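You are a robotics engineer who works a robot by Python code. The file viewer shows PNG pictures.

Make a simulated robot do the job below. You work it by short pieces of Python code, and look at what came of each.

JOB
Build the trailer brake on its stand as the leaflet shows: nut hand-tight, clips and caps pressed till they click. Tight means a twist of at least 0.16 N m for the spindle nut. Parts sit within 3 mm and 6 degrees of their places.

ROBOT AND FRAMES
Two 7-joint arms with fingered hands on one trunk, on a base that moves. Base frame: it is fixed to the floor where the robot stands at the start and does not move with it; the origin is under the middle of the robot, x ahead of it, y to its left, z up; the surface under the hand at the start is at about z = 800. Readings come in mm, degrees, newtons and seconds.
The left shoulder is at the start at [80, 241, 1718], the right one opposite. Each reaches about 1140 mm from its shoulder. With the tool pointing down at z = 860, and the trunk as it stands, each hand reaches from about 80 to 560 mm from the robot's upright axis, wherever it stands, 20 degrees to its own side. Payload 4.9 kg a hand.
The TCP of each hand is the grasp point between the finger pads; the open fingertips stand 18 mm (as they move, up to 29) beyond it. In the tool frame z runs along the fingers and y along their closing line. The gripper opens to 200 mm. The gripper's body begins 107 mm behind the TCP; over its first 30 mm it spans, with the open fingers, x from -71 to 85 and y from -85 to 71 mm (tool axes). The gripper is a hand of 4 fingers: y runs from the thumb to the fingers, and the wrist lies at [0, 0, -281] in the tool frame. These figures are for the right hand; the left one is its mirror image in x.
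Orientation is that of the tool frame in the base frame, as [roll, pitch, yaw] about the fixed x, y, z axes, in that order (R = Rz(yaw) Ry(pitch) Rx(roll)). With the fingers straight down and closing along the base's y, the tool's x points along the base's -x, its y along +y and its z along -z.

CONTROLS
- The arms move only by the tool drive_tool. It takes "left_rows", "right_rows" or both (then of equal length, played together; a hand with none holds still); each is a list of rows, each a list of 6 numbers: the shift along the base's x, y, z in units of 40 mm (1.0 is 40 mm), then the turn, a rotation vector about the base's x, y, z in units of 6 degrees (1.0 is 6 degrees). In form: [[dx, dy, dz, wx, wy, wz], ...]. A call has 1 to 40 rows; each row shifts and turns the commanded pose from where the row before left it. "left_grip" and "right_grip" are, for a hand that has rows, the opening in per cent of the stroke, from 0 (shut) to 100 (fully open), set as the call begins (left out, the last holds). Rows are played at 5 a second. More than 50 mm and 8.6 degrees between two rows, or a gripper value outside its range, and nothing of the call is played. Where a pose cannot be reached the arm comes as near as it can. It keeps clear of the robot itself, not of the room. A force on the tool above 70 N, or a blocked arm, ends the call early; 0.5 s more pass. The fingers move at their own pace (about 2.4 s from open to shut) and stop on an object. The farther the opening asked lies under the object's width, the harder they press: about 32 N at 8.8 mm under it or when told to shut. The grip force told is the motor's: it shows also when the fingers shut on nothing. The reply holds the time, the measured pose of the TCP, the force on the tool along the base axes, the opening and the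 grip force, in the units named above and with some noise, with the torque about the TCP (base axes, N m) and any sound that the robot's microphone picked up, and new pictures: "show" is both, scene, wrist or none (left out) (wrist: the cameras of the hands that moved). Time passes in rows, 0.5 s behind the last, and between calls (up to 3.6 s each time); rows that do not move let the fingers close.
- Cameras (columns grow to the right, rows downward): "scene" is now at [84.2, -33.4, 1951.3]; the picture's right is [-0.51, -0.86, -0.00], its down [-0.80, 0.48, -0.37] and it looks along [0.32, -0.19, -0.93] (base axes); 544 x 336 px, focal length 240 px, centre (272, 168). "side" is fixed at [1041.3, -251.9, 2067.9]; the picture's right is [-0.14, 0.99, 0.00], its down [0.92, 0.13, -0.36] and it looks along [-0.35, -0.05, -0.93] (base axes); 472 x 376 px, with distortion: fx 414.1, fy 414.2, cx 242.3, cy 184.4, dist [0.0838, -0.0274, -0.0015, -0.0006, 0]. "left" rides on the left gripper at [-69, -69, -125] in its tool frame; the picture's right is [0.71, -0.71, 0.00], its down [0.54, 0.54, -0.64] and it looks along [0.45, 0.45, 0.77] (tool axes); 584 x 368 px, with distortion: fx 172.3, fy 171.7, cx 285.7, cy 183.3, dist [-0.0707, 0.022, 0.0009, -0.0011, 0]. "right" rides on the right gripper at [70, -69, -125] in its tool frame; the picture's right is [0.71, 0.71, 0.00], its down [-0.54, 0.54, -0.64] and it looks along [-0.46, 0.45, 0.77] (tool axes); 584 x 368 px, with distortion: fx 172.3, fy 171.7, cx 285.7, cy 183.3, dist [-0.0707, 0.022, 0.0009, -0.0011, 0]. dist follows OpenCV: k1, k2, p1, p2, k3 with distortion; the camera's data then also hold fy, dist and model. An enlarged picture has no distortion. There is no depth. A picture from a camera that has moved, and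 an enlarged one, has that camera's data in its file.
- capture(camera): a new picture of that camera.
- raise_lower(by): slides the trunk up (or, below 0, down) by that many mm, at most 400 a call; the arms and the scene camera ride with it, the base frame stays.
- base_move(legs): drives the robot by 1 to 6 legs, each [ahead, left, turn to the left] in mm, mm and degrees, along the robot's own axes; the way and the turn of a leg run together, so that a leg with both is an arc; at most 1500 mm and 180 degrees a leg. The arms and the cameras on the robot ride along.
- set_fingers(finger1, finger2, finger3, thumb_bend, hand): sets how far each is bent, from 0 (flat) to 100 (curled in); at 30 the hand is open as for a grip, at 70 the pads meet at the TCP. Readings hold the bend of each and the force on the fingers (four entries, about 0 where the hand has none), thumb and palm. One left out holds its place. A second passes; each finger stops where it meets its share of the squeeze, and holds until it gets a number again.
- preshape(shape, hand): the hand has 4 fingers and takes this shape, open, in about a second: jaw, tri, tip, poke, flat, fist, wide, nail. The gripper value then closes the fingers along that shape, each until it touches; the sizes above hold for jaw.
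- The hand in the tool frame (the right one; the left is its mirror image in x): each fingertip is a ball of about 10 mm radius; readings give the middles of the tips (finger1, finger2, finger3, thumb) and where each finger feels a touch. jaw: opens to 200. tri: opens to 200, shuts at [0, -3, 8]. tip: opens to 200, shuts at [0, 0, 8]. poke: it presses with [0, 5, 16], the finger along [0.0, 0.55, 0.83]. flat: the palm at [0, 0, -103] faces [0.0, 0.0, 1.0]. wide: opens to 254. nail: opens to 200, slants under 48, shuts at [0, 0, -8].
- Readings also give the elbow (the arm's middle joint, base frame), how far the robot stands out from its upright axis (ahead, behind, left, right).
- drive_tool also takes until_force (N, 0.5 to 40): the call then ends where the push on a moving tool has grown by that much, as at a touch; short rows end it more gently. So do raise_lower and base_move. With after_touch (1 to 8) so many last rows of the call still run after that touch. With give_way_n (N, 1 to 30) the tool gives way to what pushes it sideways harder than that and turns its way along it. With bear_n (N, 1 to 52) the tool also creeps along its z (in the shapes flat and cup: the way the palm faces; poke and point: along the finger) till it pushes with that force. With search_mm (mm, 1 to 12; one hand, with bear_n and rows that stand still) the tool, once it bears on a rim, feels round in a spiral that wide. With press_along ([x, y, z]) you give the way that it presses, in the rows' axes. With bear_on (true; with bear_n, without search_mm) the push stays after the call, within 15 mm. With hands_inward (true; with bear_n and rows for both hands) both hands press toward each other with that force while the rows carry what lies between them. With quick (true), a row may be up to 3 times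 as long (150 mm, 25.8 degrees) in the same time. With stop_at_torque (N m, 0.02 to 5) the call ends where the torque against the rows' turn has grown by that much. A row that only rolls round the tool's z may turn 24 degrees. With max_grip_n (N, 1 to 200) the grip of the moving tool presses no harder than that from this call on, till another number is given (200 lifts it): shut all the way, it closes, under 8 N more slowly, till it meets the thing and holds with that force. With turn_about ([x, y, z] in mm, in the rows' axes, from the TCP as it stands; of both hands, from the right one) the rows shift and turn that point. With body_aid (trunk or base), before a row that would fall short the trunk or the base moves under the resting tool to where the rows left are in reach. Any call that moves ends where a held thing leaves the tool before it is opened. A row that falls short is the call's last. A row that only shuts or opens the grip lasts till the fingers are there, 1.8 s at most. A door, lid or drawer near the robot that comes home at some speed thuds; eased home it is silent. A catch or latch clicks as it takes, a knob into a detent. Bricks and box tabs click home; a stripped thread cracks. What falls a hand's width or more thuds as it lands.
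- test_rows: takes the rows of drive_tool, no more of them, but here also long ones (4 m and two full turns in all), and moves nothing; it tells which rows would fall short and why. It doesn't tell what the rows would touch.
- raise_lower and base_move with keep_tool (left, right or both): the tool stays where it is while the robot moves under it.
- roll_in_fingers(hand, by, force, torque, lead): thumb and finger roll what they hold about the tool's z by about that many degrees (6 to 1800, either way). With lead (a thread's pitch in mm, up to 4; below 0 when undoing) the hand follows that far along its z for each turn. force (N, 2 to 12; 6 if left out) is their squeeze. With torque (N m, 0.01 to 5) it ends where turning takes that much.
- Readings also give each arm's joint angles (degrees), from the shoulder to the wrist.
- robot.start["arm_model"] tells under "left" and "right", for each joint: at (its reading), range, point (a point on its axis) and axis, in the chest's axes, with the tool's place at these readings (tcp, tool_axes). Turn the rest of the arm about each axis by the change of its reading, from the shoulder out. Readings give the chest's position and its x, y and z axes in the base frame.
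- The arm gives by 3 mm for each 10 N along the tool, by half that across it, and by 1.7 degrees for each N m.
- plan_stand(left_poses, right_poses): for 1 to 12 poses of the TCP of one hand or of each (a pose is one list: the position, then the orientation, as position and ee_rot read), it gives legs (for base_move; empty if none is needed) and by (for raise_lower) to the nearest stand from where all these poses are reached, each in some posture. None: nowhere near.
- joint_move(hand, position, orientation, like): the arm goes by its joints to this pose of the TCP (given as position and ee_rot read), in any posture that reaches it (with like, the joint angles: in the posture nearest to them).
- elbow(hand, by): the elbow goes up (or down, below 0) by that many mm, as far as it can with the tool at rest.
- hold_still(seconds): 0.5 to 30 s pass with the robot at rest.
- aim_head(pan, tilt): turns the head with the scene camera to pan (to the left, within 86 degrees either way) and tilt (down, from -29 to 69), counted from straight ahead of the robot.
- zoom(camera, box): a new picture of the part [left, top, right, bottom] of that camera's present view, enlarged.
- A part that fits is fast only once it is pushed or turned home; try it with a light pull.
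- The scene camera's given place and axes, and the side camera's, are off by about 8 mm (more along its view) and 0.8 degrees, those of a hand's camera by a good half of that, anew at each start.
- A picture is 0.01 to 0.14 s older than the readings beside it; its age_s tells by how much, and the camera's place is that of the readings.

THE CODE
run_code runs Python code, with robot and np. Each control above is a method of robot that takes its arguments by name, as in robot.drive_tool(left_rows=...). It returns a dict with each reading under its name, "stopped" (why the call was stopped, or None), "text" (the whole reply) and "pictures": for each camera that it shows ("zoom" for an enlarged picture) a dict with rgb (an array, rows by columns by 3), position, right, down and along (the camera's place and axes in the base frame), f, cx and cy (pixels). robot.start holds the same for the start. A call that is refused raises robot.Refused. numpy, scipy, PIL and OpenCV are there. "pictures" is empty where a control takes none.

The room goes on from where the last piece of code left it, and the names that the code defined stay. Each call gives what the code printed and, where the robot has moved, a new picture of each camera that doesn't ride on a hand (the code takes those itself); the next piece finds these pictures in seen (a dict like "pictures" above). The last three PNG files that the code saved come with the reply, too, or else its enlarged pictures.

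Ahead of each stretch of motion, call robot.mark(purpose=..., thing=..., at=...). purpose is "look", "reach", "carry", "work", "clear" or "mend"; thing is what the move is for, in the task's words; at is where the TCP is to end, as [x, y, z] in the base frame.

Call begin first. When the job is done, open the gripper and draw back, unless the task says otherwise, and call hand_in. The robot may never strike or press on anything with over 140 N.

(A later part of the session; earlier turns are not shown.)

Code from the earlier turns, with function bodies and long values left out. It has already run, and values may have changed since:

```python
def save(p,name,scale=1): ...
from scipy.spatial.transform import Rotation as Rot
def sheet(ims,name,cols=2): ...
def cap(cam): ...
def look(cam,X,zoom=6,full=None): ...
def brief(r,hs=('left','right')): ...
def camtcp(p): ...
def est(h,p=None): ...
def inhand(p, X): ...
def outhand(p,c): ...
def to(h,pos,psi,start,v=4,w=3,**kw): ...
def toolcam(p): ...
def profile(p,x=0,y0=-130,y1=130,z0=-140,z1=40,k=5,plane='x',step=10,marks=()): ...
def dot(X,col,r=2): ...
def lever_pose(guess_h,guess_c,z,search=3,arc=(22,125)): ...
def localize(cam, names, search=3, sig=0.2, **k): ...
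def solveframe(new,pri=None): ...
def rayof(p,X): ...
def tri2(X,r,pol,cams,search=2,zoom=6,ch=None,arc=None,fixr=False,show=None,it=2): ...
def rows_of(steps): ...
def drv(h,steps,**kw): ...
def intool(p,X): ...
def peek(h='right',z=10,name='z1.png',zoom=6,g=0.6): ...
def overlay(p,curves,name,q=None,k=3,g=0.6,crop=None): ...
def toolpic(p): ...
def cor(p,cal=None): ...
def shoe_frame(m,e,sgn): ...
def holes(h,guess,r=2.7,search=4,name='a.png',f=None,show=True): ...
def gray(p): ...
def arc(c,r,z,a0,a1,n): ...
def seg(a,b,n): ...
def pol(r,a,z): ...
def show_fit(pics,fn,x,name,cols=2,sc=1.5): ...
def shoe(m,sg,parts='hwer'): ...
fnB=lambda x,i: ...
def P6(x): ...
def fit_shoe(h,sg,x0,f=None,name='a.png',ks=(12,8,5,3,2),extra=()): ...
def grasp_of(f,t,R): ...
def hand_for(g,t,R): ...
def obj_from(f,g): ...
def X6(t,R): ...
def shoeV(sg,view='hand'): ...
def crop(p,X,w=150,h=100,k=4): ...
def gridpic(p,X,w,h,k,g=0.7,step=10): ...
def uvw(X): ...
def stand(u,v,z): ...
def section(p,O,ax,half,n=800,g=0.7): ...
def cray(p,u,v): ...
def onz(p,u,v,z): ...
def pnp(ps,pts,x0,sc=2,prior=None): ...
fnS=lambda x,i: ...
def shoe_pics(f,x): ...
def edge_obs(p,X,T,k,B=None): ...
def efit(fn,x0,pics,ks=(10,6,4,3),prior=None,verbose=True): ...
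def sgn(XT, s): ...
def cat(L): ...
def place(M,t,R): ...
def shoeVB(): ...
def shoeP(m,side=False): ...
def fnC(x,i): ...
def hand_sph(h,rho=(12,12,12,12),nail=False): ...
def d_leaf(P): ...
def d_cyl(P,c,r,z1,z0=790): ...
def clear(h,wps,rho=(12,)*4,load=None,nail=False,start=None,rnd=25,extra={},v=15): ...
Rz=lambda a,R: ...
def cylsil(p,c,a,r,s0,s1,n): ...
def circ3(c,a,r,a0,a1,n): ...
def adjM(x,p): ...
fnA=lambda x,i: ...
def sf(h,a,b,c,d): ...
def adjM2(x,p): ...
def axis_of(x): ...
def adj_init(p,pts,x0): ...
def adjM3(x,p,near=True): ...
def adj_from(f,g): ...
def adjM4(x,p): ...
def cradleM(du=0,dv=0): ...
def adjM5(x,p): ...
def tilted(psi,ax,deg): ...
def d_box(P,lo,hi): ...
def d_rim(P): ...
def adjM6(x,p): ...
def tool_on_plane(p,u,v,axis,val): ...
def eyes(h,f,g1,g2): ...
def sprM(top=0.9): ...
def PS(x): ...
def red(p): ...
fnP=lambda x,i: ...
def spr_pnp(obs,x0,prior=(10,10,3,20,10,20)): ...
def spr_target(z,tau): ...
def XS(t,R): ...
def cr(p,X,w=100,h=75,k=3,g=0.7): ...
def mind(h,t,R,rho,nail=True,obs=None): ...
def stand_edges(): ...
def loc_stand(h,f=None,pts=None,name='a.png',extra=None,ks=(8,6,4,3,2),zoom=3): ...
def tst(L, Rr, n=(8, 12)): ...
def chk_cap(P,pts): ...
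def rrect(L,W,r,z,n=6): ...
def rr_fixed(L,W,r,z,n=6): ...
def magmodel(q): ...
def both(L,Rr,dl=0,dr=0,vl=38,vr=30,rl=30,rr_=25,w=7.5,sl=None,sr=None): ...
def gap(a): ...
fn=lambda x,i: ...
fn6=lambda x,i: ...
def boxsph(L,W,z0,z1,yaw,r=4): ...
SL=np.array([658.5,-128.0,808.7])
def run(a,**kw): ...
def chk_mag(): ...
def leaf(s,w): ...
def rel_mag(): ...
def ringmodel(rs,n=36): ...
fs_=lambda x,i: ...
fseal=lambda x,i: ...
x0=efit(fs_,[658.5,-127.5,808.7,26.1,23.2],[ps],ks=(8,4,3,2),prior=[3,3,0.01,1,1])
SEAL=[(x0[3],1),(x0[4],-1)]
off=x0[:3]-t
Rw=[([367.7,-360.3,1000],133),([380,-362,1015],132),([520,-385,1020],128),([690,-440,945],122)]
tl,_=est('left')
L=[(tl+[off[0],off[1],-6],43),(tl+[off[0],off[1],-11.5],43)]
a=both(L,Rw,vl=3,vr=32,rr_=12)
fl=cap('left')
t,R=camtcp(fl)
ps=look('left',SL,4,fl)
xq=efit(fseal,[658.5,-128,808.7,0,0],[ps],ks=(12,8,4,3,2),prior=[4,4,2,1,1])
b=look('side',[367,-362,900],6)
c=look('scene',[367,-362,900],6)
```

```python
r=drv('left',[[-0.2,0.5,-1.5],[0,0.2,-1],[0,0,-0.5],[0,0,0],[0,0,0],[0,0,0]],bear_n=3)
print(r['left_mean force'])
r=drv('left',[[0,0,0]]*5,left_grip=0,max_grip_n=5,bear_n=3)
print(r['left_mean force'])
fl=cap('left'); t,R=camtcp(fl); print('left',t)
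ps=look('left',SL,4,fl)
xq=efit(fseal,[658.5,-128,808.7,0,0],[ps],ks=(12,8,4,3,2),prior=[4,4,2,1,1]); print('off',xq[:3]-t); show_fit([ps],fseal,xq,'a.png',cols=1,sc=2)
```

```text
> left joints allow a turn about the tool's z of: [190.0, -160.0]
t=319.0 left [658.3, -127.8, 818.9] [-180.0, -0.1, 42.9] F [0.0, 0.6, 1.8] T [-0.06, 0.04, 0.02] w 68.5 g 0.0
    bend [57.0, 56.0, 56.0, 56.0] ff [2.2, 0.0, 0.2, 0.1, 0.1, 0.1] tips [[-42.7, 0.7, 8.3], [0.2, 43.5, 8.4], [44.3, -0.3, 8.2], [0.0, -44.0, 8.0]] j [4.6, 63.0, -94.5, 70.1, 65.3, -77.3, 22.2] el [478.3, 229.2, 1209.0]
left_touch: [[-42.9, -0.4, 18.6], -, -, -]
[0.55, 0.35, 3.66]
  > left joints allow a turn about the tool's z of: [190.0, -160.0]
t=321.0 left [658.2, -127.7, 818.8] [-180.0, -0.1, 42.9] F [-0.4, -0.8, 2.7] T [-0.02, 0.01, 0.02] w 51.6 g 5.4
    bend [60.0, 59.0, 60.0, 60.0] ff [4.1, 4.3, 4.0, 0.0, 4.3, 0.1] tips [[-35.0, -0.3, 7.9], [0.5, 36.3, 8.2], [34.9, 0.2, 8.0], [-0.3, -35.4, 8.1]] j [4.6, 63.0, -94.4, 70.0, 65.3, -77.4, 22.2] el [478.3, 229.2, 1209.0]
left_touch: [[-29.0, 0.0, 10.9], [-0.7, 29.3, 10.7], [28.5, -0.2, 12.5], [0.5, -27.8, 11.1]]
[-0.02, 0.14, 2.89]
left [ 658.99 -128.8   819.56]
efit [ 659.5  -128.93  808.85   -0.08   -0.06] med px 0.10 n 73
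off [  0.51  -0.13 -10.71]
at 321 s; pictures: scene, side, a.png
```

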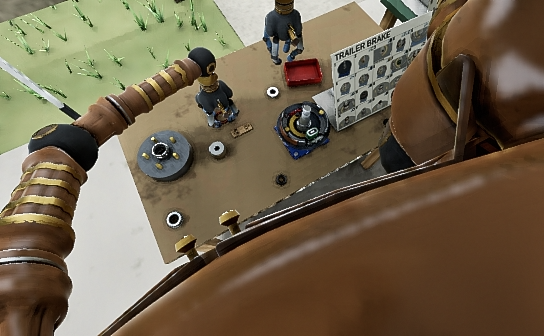

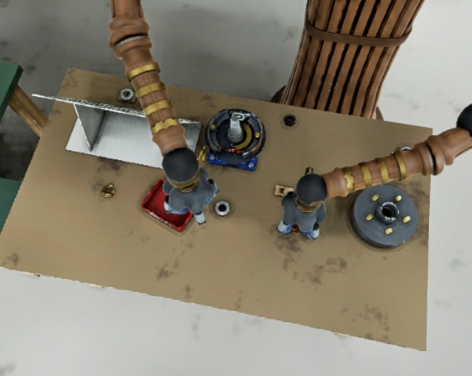

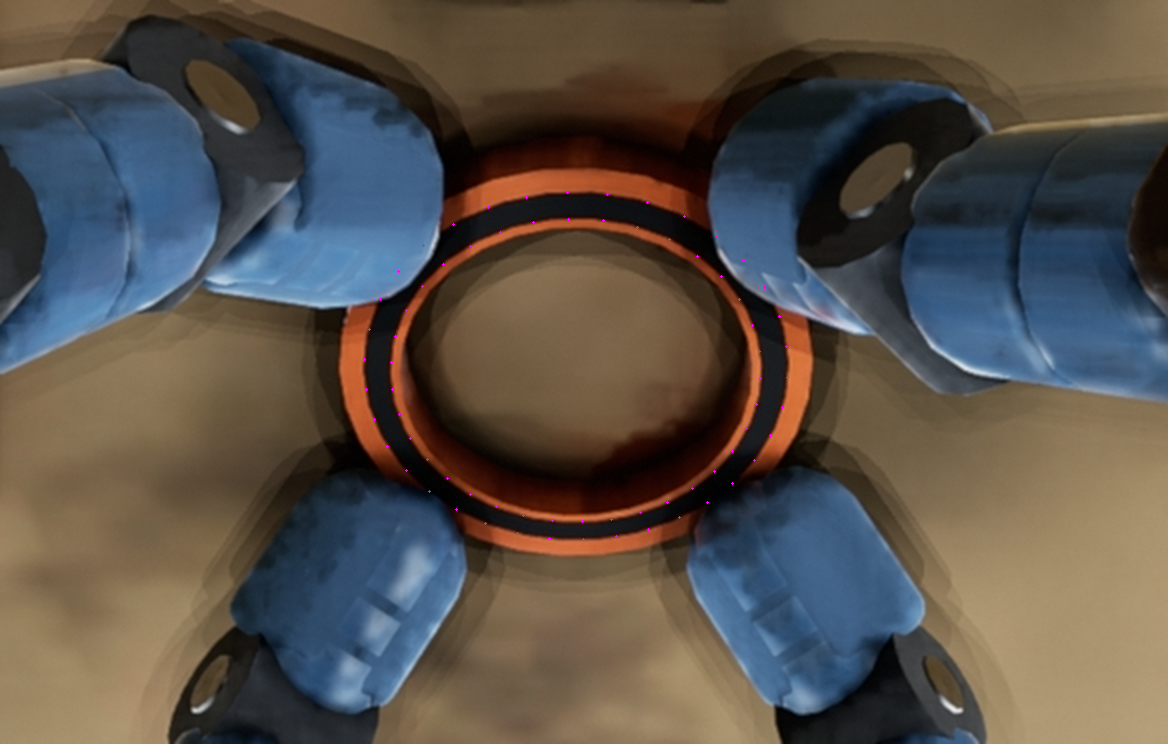

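```python
robot.mark(purpose='carry',thing='orange seal',at=[420.1,-362.4,907])
r=drv('left',[[0,0,3],[0,0,5],[0,0,8]])
fl=cap('left'); t,R=camtcp(fl); print('left',t)
ps=look('left',t+[0,0,-11],4,fl)
xq=efit(fseal,[t[0],t[1],t[2]-11,0,0],[ps],ks=(12,8,4,3,2),prior=[4,4,4,3,3]); print('off',xq[:3]-t); show_fit([ps],fseal,xq,'a.png',cols=1,sc=2)
```

```text
STOPPED: stopped in row 3 (left hand): the held thing left the tool; the commanded pose is now the measured one
  > left joints allow a turn about the tool's z of: [190.0, -160.0]
  > stopped in row 3 (left hand): the held thing left the tool; the commanded pose is now the measured one
t=322.2 left [659.0, -129.4, 830.4] [-180.0, -0.1, 42.9] F [0.0, 0.0, -0.2] T [0.01, 0.01, -0.02] w 48.8 g 5.0
    bend [62.0, 63.0, 62.0, 61.0] ff [1.7, 0.2, 1.6, 0.0, 0.1, 0.0] tips [[-30.3, 0.1, 6.9], [-0.7, 28.4, 7.1], [30.8, 0.2, 5.6], [-0.7, -30.0, 6.0]] j [4.9, 63.5, -93.8, 71.1, 65.4, -78.5, 22.5] el [484.1, 234.4, 1211.0]
left_touch: [[-28.1, -5.4, 17.0], -, [27.6, 4.7, 17.6], -]
left [ 658.2  -128.76  829.94]
efit [ 652.49 -129.03  824.57    0.36    9.92] med px 0.63 n 55
off [-5.71 -0.27 -5.38]
at 323 s; pictures: scene, side, a.png
```

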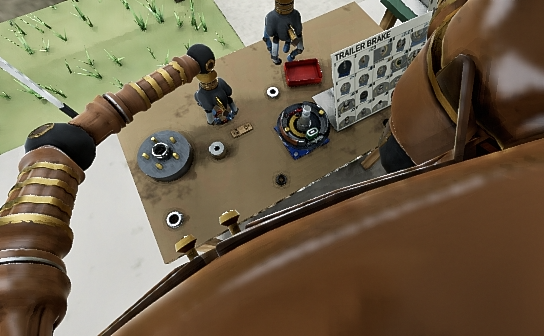

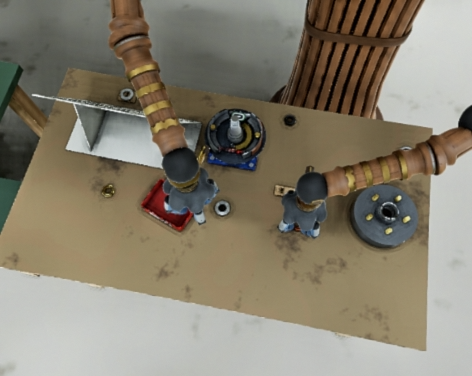

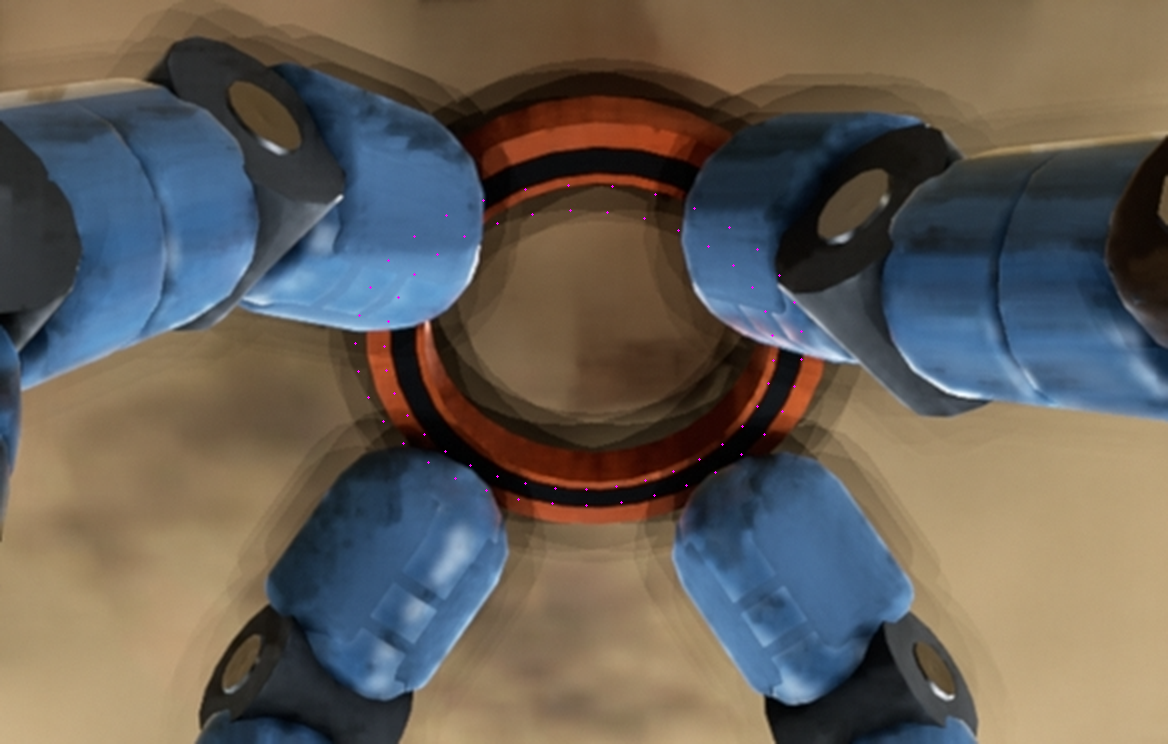

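```python
for z0 in (809,812,814):
    xq=efit(fseal,[659,-128.8,z0,0,0],[ps],ks=(12,8,4,3,2),prior=[4,4,4,3,3]); print('off',xq[:3]-t)
show_fit([ps],fseal,xq,'a.png',cols=1,sc=2)
b=look('side',SL,6); c=look('scene',SL,6)
sheet([cr(b,SL,130,100,3),cr(c,SL,130,100,3)],'b.png')
```

```text
efit [ 656.5  -126.72  814.39   -1.91   -2.71] med px 0.18 n 63
off [ -1.69   2.03 -15.55]
efit [ 656.5  -126.72  814.39   -1.91   -2.71] med px 0.18 n 63
off [ -1.69   2.03 -15.55]
efit [ 656.5  -126.72  814.39   -1.91   -2.7 ] med px 0.16 n 63
off [ -1.7    2.03 -15.55]
at 325 s; pictures: a.png, b.png
```

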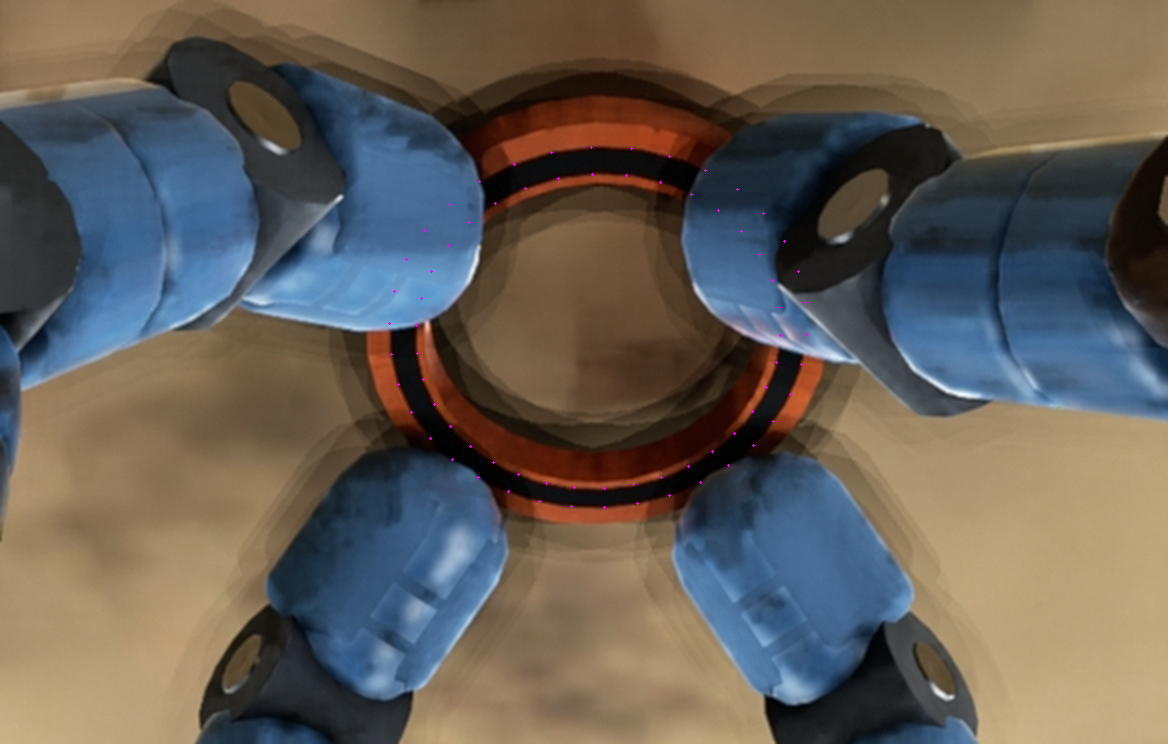

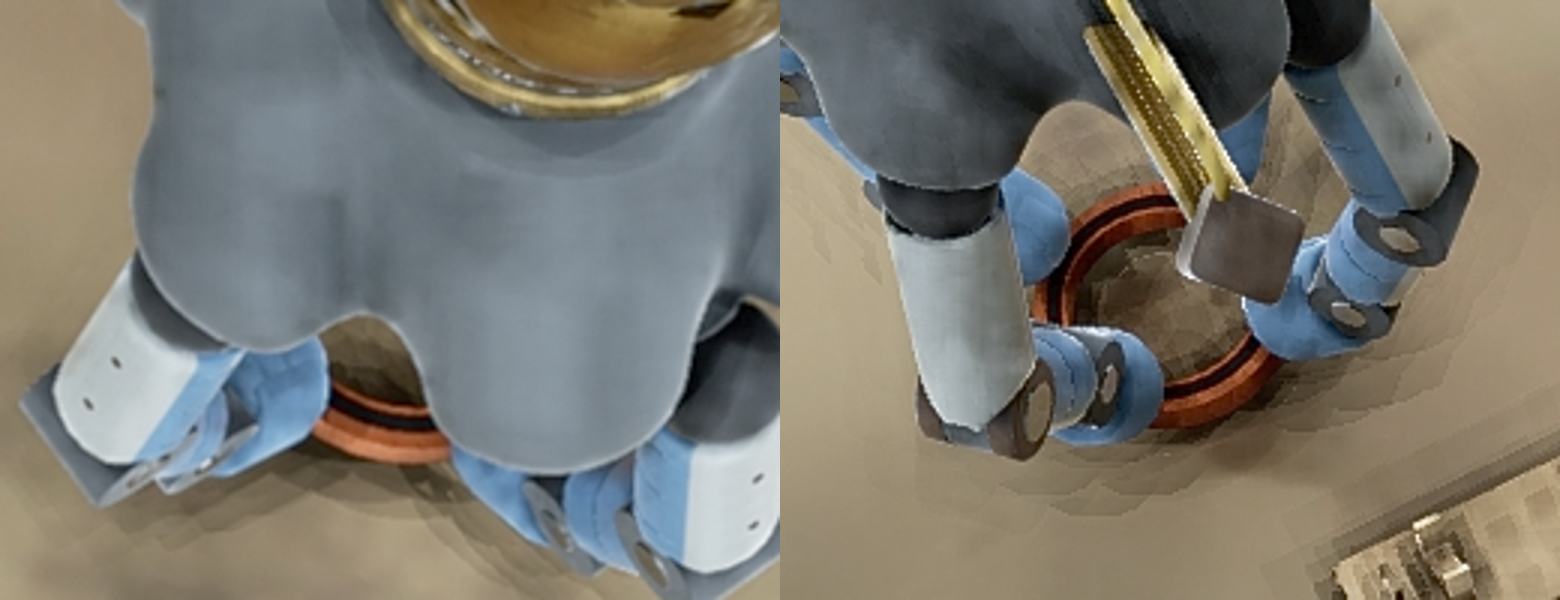

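```python
fl=cap('left'); t,R=camtcp(fl); print('left',t)
ps=look('left',t+[0,0,-15],4,fl)
for z0 in (809,814):
    xq=efit(fseal,[657,-127.5,z0,0,0],[ps],ks=(12,8,4,3,2),prior=[4,4,4,3,3]); print('off',xq[:3]-t)
show_fit([ps],fseal,xq,'a.png',cols=1,sc=2)
```

```text
left [ 658.19 -128.66  829.94]
efit [ 652.67 -126.34  818.03    1.24    6.7 ] med px 0.52 n 38
off [ -5.52   2.32 -11.91]
efit [ 656.61 -126.75  814.28   -1.84   -2.78] med px 0.13 n 60
off [ -1.58   1.91 -15.65]
at 327 s; pictures: a.png
```

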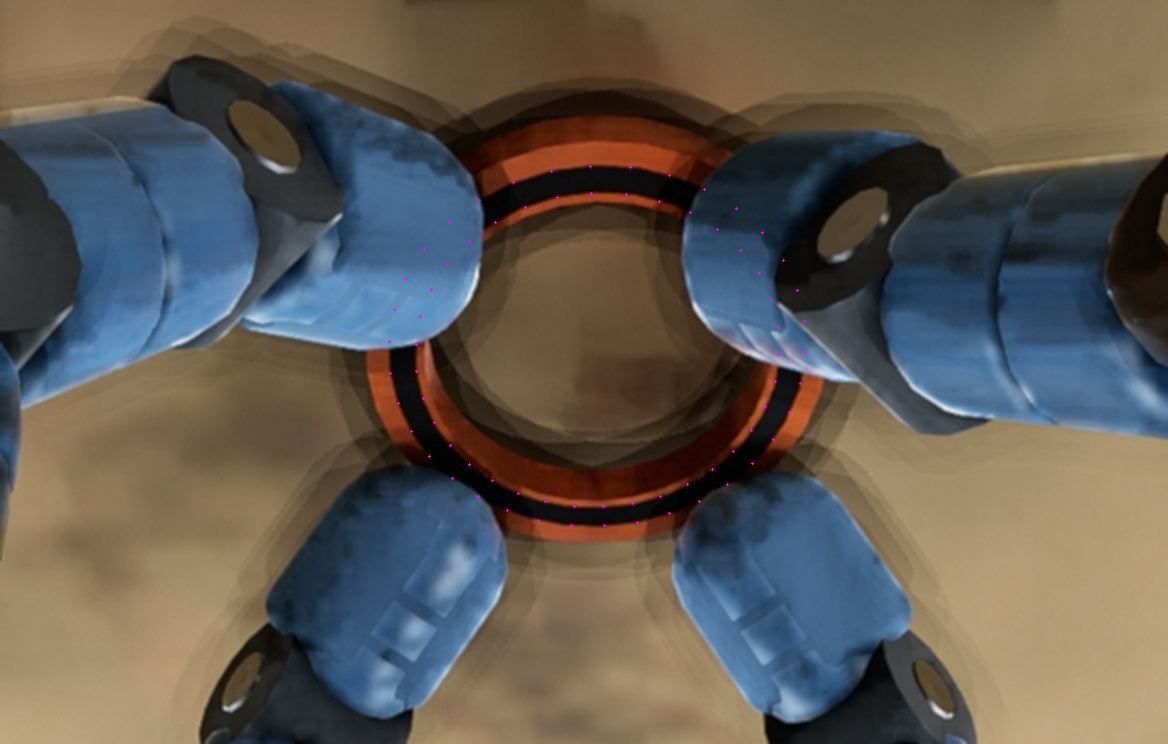

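```python
robot.mark(purpose='mend',thing='orange seal',at=[656.6,-126.8,824.3])
r=drv('left',[[-0.8,1.0,-3],[-0.7,0.8,-2.7]])
r=drv('left',[[0,0,0]],left_grip=30,max_grip_n=200)
fl=cap('left'); t,R=camtcp(fl); print('left',t)
ps=look('left',t+[0,0,-15],4,fl)
xq=efit(fseal,[657,-127.5,808.7,0,0],[ps],ks=(12,8,4,3,2),prior=[4,4,4,3,3]); print('off',xq[:3]-t)
show_fit([ps],fseal,xq,'a.png',cols=1,sc=2)
```

```text
> left joints allow a turn about the tool's z of: [190.0, -160.0]
t=327.8 left [657.0, -128.1, 825.2] [-180.0, -0.1, 42.9] F [-0.1, -0.3, 0.3] T [-0.01, 0.02, -0.02] w 48.7 g 5.2
    bend [62.0, 63.0, 62.0, 61.0] ff [1.8, 0.4, 1.7, 0.0, 0.3, 0.0] tips [[-30.3, 0.1, 6.9], [-0.7, 28.4, 7.1], [30.8, 0.2, 5.6], [-0.7, -30.0, 6.0]] j [5.1, 63.0, -94.1, 71.1, 65.0, -78.2, 22.5] el [481.3, 233.4, 1205.6]
left_touch: [[-28.1, -6.0, 17.7], [-1.1, 26.3, 16.1], [27.6, 3.5, 17.0], [5.7, -30.8, 16.5]]
  > left joints allow a turn about the tool's z of: [190.0, -160.0]
t=328.6 left [656.9, -128.0, 825.1] [-180.0, -0.1, 42.9] F [0.3, -0.3, 0.9] T [-0.02, 0.01, 0.03] w 59.1 g 0.1
    bend [58.0, 58.0, 58.0, 58.0] ff [0.0, 0.0, 0.0, 0.0, 0.0, 0.0] tips [[-39.1, 0.2, 8.2], [0.5, 38.9, 7.6], [38.7, -0.2, 7.8], [-0.2, -40.1, 8.3]] j [5.1, 63.0, -94.1, 71.1, 65.0, -78.1, 22.5] el [481.3, 233.4, 1205.6]
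left [ 656.78 -126.83  824.98]
efit [ 655.34 -124.99  809.21   -0.12    0.03] med px 0.12 n 76
off [ -1.44   1.84 -15.76]
at 329 s; pictures: scene, side, a.png
```

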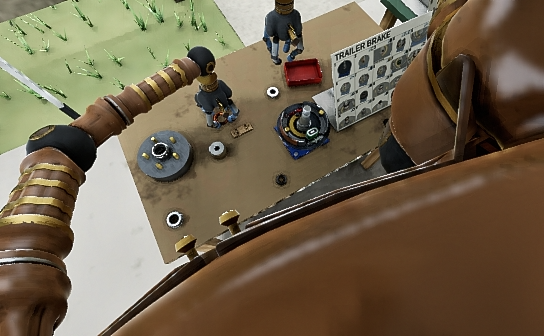

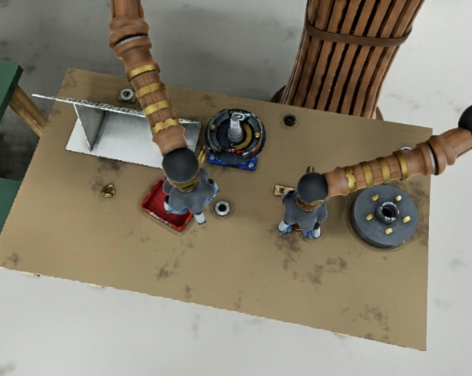

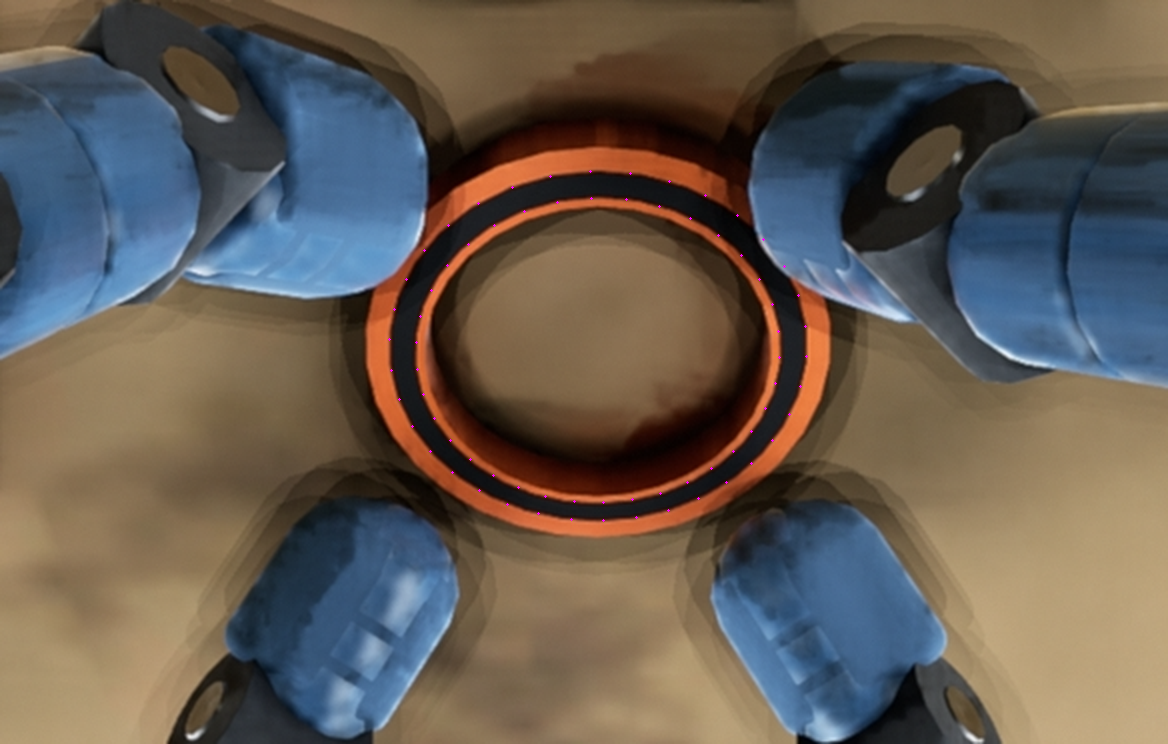

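```python
r=drv('left',[[-0.8,1.0,-0.5],[-0.6,0.8,-0.5]])
r=drv('left',[[0,0,0]]*4,left_grip=0,max_grip_n=5)
print(r['left_mean force'])
def seal_in(z0=-15,name='a.png'):
    fl=cap('left'); t,R=camtcp(fl)
    ps=look('left',t+[0,0,z0],4,fl)
    xq=efit(fseal,[t[0],t[1],t[2]+z0,0,0],[ps],ks=(12,8,4,3,2),prior=[4,4,4,3,3]); print('left',t,'off',xq[:3]-t,'tilt',xq[3:])
    show_fit([ps],fseal,xq,name,cols=1,sc=2); return fl,t,xq
fl,t,xq=seal_in()
```

```text
> left joints allow a turn about the tool's z of: [190.0, -160.0]
t=329.3 left [654.9, -124.1, 824.1] [-180.0, -0.1, 42.9] F [-0.3, 0.3, -0.4] T [-0.04, 0.0, 0.0] w 59.2 g 0.0
    bend [58.0, 58.0, 58.0, 58.0] ff [0.1, 0.0, 0.0, 0.0, 0.0, 0.1] tips [[-40.0, -0.2, 8.1], [-0.2, 40.3, 7.8], [39.8, -0.5, 8.7], [-0.2, -40.1, 8.3]] j [5.6, 62.8, -94.3, 71.7, 64.8, -78.2, 22.7] el [477.1, 239.4, 1206.8]
  > left joints allow a turn about the tool's z of: [190.0, -160.0]
t=330.7 left [656.8, -125.1, 825.7] [179.9, -0.2, 42.9] F [1.0, -0.9, 2.5] T [-0.01, -0.09, 0.0] w 41.2 g 5.3
    bend [62.0, 62.0, 62.0, 62.0] ff [4.7, 4.7, 5.8, 0.1, 2.5, 0.0] tips [[-30.4, -1.0, 8.2], [0.2, 30.9, 8.4], [30.3, -0.2, 7.9], [0.0, -26.4, 7.0]] j [5.6, 62.9, -94.2, 71.8, 64.7, -78.2, 22.8] el [479.7, 238.2, 1207.0]
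left_touch: [[-28.7, -3.4, 18.4], [-0.8, 27.8, 17.6], [27.3, -1.4, 18.1], [2.4, -29.2, 18.1]]
[0.06, -0.28, 1.73]
efit [ 654.99 -124.78  808.81    0.03   -0.08] med px 0.16 n 57
left [ 655.59 -125.02  825.08] off [ -0.61   0.24 -16.28] tilt [ 0.03 -0.08]
at 331 s; pictures: scene, side, a.png
```

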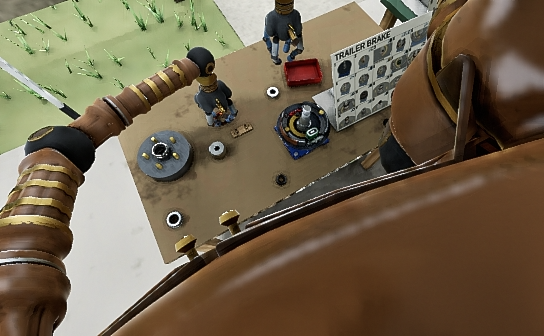

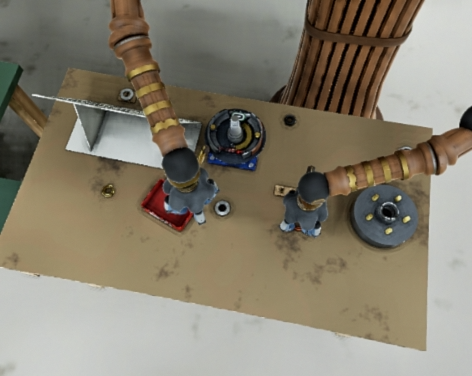

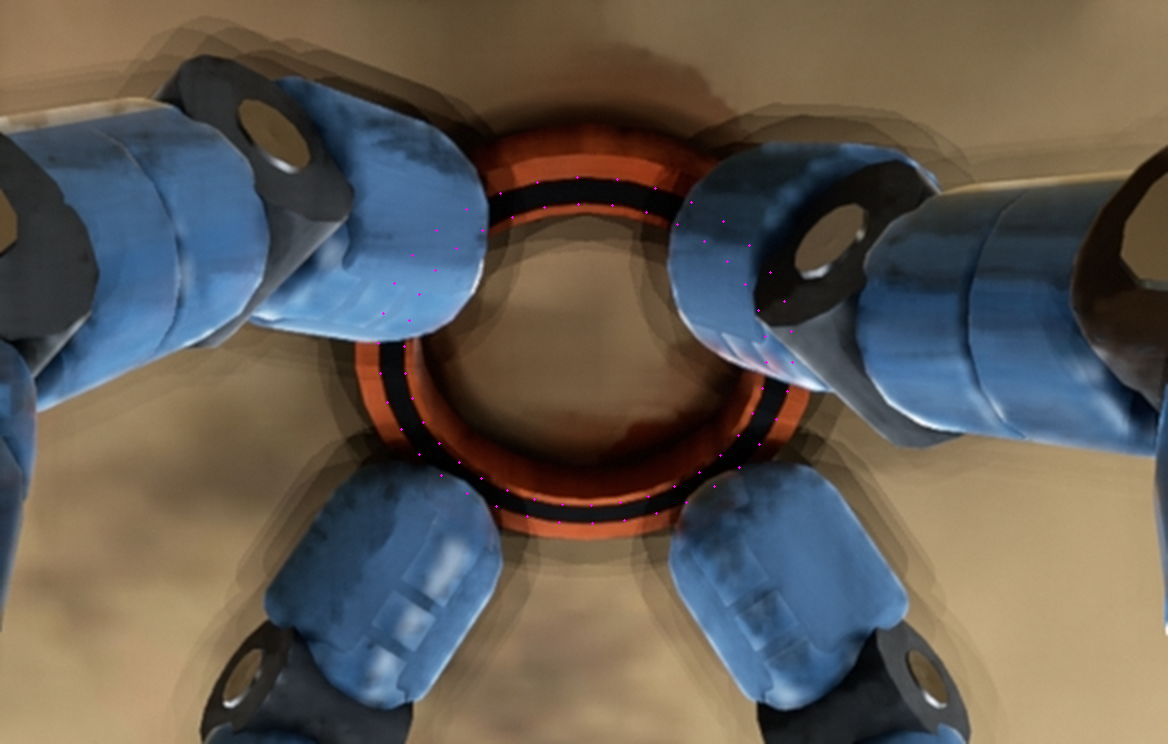

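```python
r=drv('left',[[0,0,0],[0,0,4],[0,0,12,0,0,5],[0,0,14,0,0,8],[0,0,10,0,0,8]],left_grip=31,max_grip_n=200)
r=brief(robot.preshape(shape='nail',hand='left'),['left'])
b=look('side',SL,6); fl=cap('left'); t,R=camtcp(fl); ps=look('left',SL,4,fl)
xq=efit(fseal,[655,-125,808.7,0,0],[ps],ks=(12,8,4,3,2),prior=[4,4,4,3,3]); print('left',t,'off',xq[:3]-t); save(fl,'a.png',2)
```

```text
> left joints allow a turn about the tool's z of: [220.0, -150.0]
t=332.8 left [655.7, -123.3, 864.2] [-179.9, -0.2, 63.9] F [0.3, 0.6, -0.1] T [-0.01, -0.01, 0.02] w 63.3 g 0.1
    bend [58.0, 58.0, 58.0, 57.0] ff [0.0, 0.1, 0.0, 0.0, 0.0, 0.1] tips [[-41.0, 0.2, 7.8], [-0.2, 41.0, 7.5], [40.8, -1.0, 8.0], [0.1, -41.0, 7.4]] j [6.9, 63.5, -90.7, 75.8, 64.2, -83.3, 44.3] el [479.5, 245.3, 1213.7]
t=333.7 left [656.0, -123.3, 864.4] [-179.8, -0.3, 63.8] F [0.2, 0.1, 0.0] T [0.06, 0.0, -0.02] w 190.5 g 0.1
    bend [13.0, 30.0, 13.0, 32.0] ff [0.0, 0.0, 0.0, 0.1, 0.1, 0.1] tips [[-135.1, 0.0, -5.6], [-0.2, 108.9, 9.4], [135.2, -0.2, -5.6], [-0.2, -109.4, 6.8]] j [6.9, 63.6, -90.6, 75.7, 64.3, -83.3, 44.2] el [481.6, 247.9, 1216.1]
efit [ 654.97 -124.88  807.95   -0.15    0.04] med px 0.09 n 77
left [ 656.08 -124.02  863.83] off [ -1.11  -0.86 -55.88]
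at 334 s; pictures: scene, side, a.png
```

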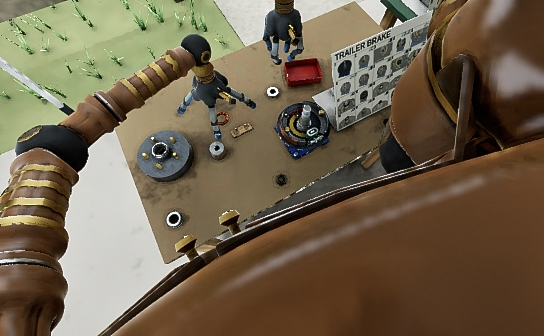

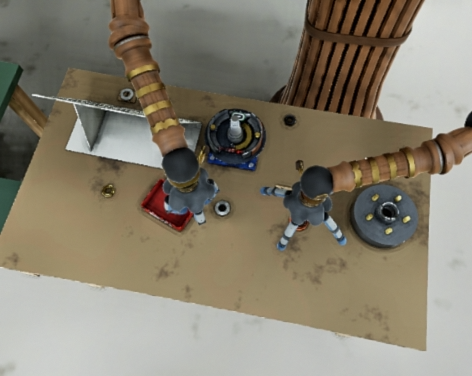

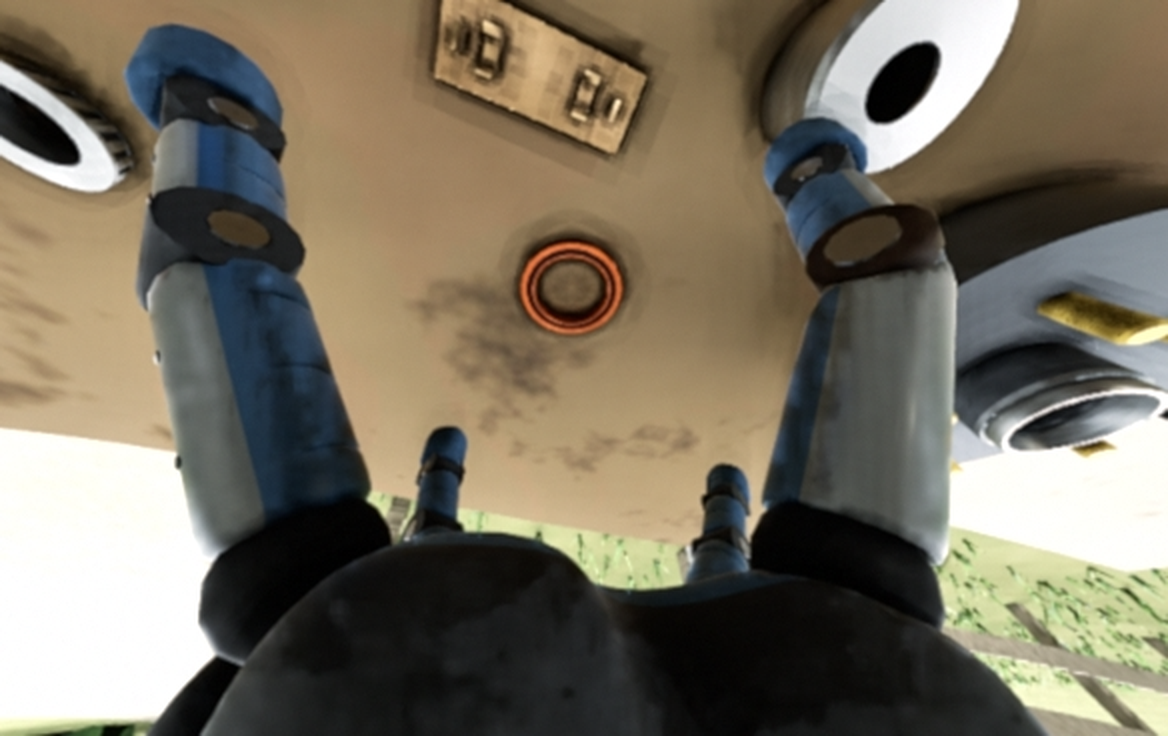

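```python
r=drv('left',[[0,0,0],[-0.3,-0.3,-1],[-0.3,-0.2,-2],[-0.3,-0.2,-4],[-0.2,-0.1,-5],[0,0,-6],[0,0,-5],[0,0,-4],[0,0,-2]],left_grip=31)
fl,t,xq=seal_in(-26)
```

```text
> left joints allow a turn about the tool's z of: [220.0, -140.0]
t=338.3 left [653.7, -125.2, 834.3] [-179.9, -0.3, 63.8] F [-0.6, 0.4, 1.0] T [-0.01, 0.0, -0.01] w 61.8 g 0.1
    bend [0.0, 59.0, 0.0, 53.0] ff [0.1, 0.0, 0.0, 0.0, 0.0, 0.0] tips [[-144.4, 0.2, -12.2], [0.5, 39.4, 2.2], [144.7, 0.5, -12.5], [0.4, -41.0, 1.0]] j [6.0, 62.1, -92.1, 73.0, 63.5, -80.5, 43.5] el [478.0, 240.6, 1203.4]
efit [ 654.32 -125.38  808.62   -0.12    0.05] med px 0.11 n 77
left [ 653.48 -125.45  833.69] off [  0.84   0.07 -25.07] tilt [-0.12  0.05]
at 338 s; pictures: scene, side, a.png
```

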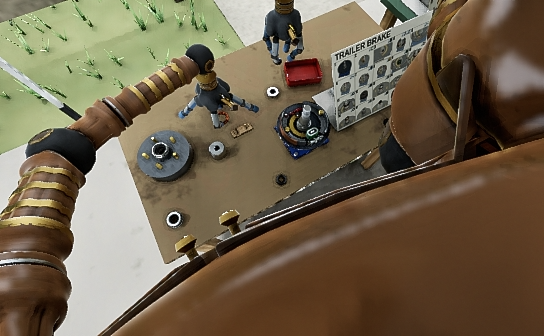

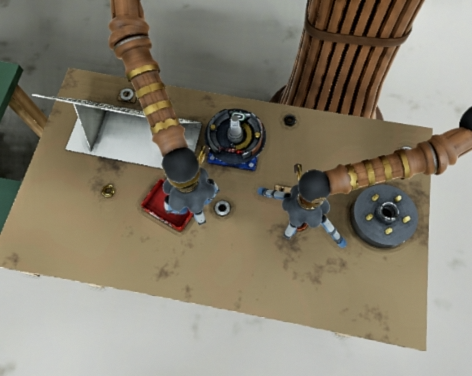

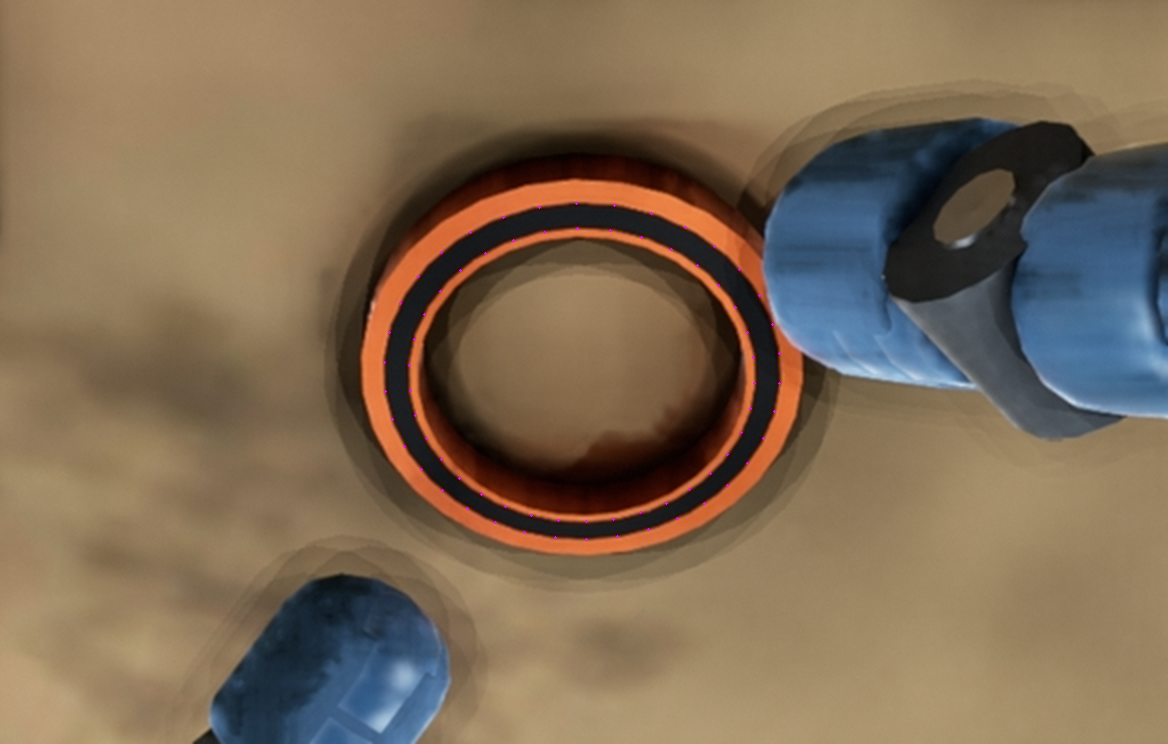

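```python
r=drv('left',[[0.3,0,-3],[0.3,0.1,-5],[0.2,0,-5],[0,0,-3]],left_grip=28.5)
fl,t,xq=seal_in(-9)
```

```text
> left joints allow a turn about the tool's z of: [220.0, -140.0]
t=339.5 left [656.0, -126.6, 818.8] [-179.8, -0.3, 63.8] F [0.0, -0.1, 0.0] T [0.0, 0.02, 0.01] w 55.8 g 0.1
    bend [0.0, 61.0, 0.0, 53.0] ff [0.0, 0.1, 0.0, 0.0, 0.0, 0.0] tips [[-140.3, -0.5, -8.2], [0.0, 38.0, -2.1], [144.7, 0.5, -12.5], [-0.2, -37.3, -2.4]] j [5.1, 61.2, -92.0, 70.7, 62.9, -79.3, 42.4] el [472.1, 233.4, 1193.8]
efit [ 654.69 -124.58  807.75   -0.17   -0.05] med px 0.11 n 74
left [ 655.42 -126.46  817.08] off [-0.73  1.88 -9.32] tilt [-0.17 -0.05]
at 339 s; pictures: scene, side, a.png
```

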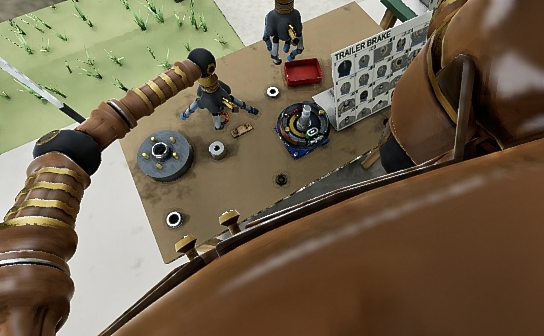

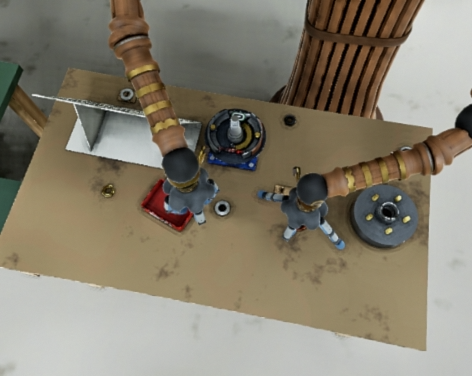

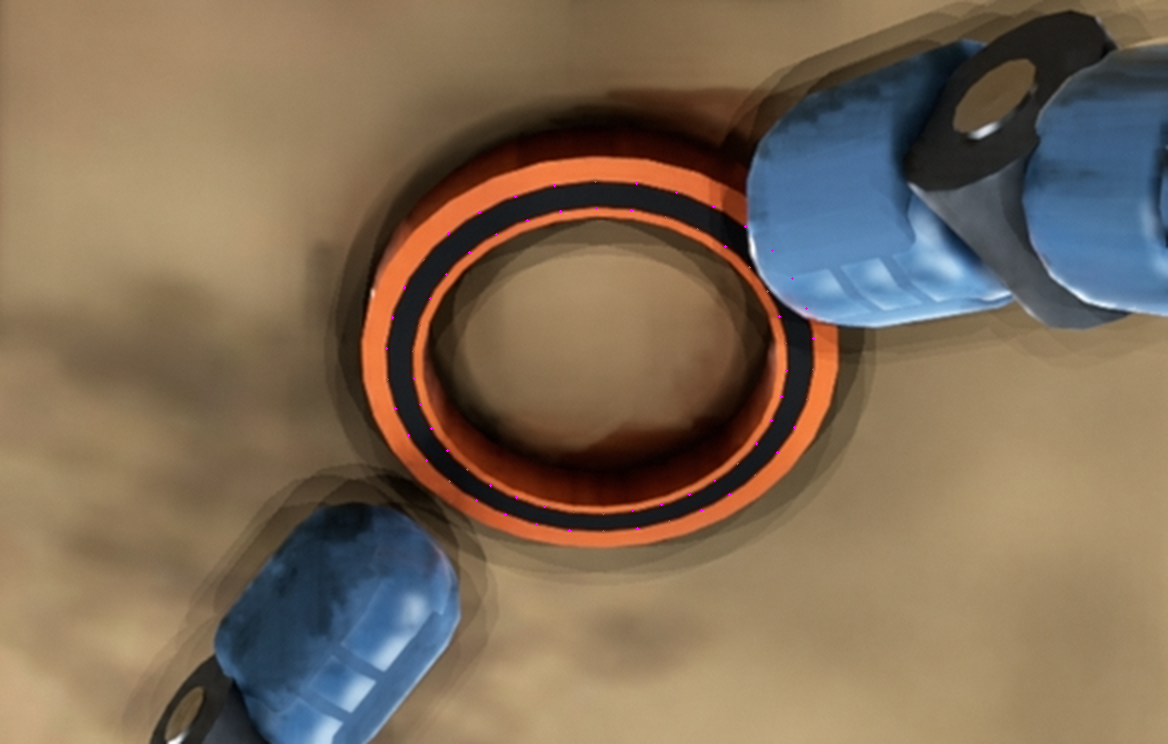

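```python
r=drv('left',[[-0.5,1.0,-1],[-0.2,0.5,-2],[0,0,-2.5],[0,0,-2]])
r=drv('left',[[0,0,-0.7],[0,0,-0.5],[0,0,0],[0,0,0],[0,0,0],[0,0,0]],bear_n=5)
print(r['left_mean force'])
fl,t,xq=seal_in(0)
```

```text
> left joints allow a turn about the tool's z of: [220.0, -140.0]
t=340.7 left [655.9, -123.6, 810.4] [-179.8, -0.2, 63.8] F [-0.2, -0.4, 0.4] T [0.03, 0.04, 0.02] w 56.7 g 0.0
    bend [0.0, 61.0, 0.0, 53.0] ff [0.1, 0.0, 0.1, 0.0, 0.0, 0.0] tips [[-140.9, -0.2, -8.6], [0.0, 38.0, -2.1], [146.0, 0.0, -12.5], [-0.2, -37.3, -2.4]] j [5.3, 60.7, -92.2, 70.3, 62.5, -78.8, 42.1] el [471.5, 236.1, 1191.6]
  > left joints allow a turn about the tool's z of: [220.0, -140.0]
t=342.4 left [655.6, -123.9, 808.2] [-179.6, -0.2, 63.7] F [-1.3, 0.5, 5.1] T [0.02, 0.12, -0.01] w 56.3 g 0.0
    bend [0.0, 61.0, 0.0, 53.0] ff [0.0, 0.2, 0.1, 0.1, 4.2, 0.0] tips [[-143.9, 0.2, -10.2], [0.0, 38.0, -2.1], [146.0, 0.0, -12.5], [-0.2, -37.3, -2.4]] j [5.0, 60.5, -92.1, 69.7, 62.6, -78.8, 41.7] el [472.6, 236.9, 1189.6]
left_touch: [-, [-4.6, 33.3, 7.6], -, [-0.5, -35.8, 8.5]]
[-1.22, 0.0, 4.91]
efit [ 654.58 -124.51  809.57   -0.07    0.07] med px 0.10 n 77
left [ 655.12 -124.15  809.5 ] off [-0.54 -0.35  0.06] tilt [-0.07  0.07]
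at 342 s; pictures: scene, side, a.png
```

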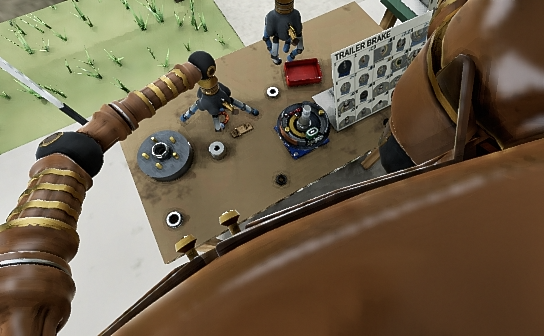

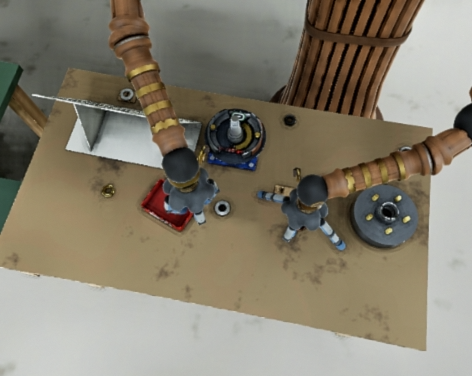

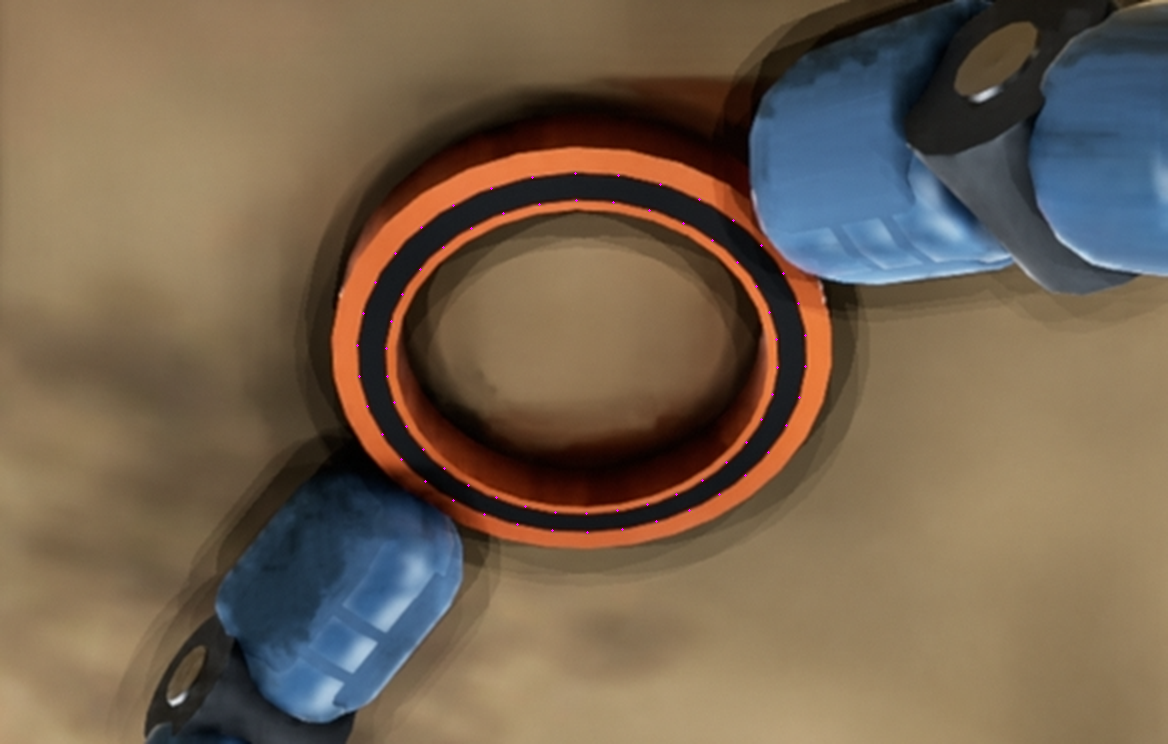

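```python
r=drv('left',[[0,0,0]]*4,left_grip=0,max_grip_n=5,bear_n=3)
print(r['left_mean force'])
fl,t,xq=seal_in(0)
```

```text
> left joints allow a turn about the tool's z of: [220.0, -140.0]
t=343.7 left [656.4, -123.6, 809.3] [-179.9, -0.2, 63.7] F [1.6, -0.3, 4.2] T [0.02, 0.0, -0.01] w 51.7 g 5.0
    bend [13.0, 64.0, 14.0, 54.0] ff [0.0, 4.9, 0.0, 0.0, 3.3, 0.0] tips [[-132.2, 0.0, -1.5], [0.1, 35.3, -5.3], [131.7, -0.7, -1.6], [-0.2, -33.7, -5.9]] j [5.2, 60.4, -92.2, 69.9, 62.3, -78.6, 42.0] el [469.8, 234.7, 1189.1]
left_touch: [-, [-1.7, 27.2, 0.9], -, [1.2, -28.7, 0.0]]
[0.29, -0.32, 2.92]
efit [ 655.43 -123.72  808.61   -0.1    -0.07] med px 0.10 n 74
left [ 656.22 -123.25  808.25] off [-0.79 -0.47  0.36] tilt [-0.1  -0.07]
at 344 s; pictures: scene, side, a.png
```

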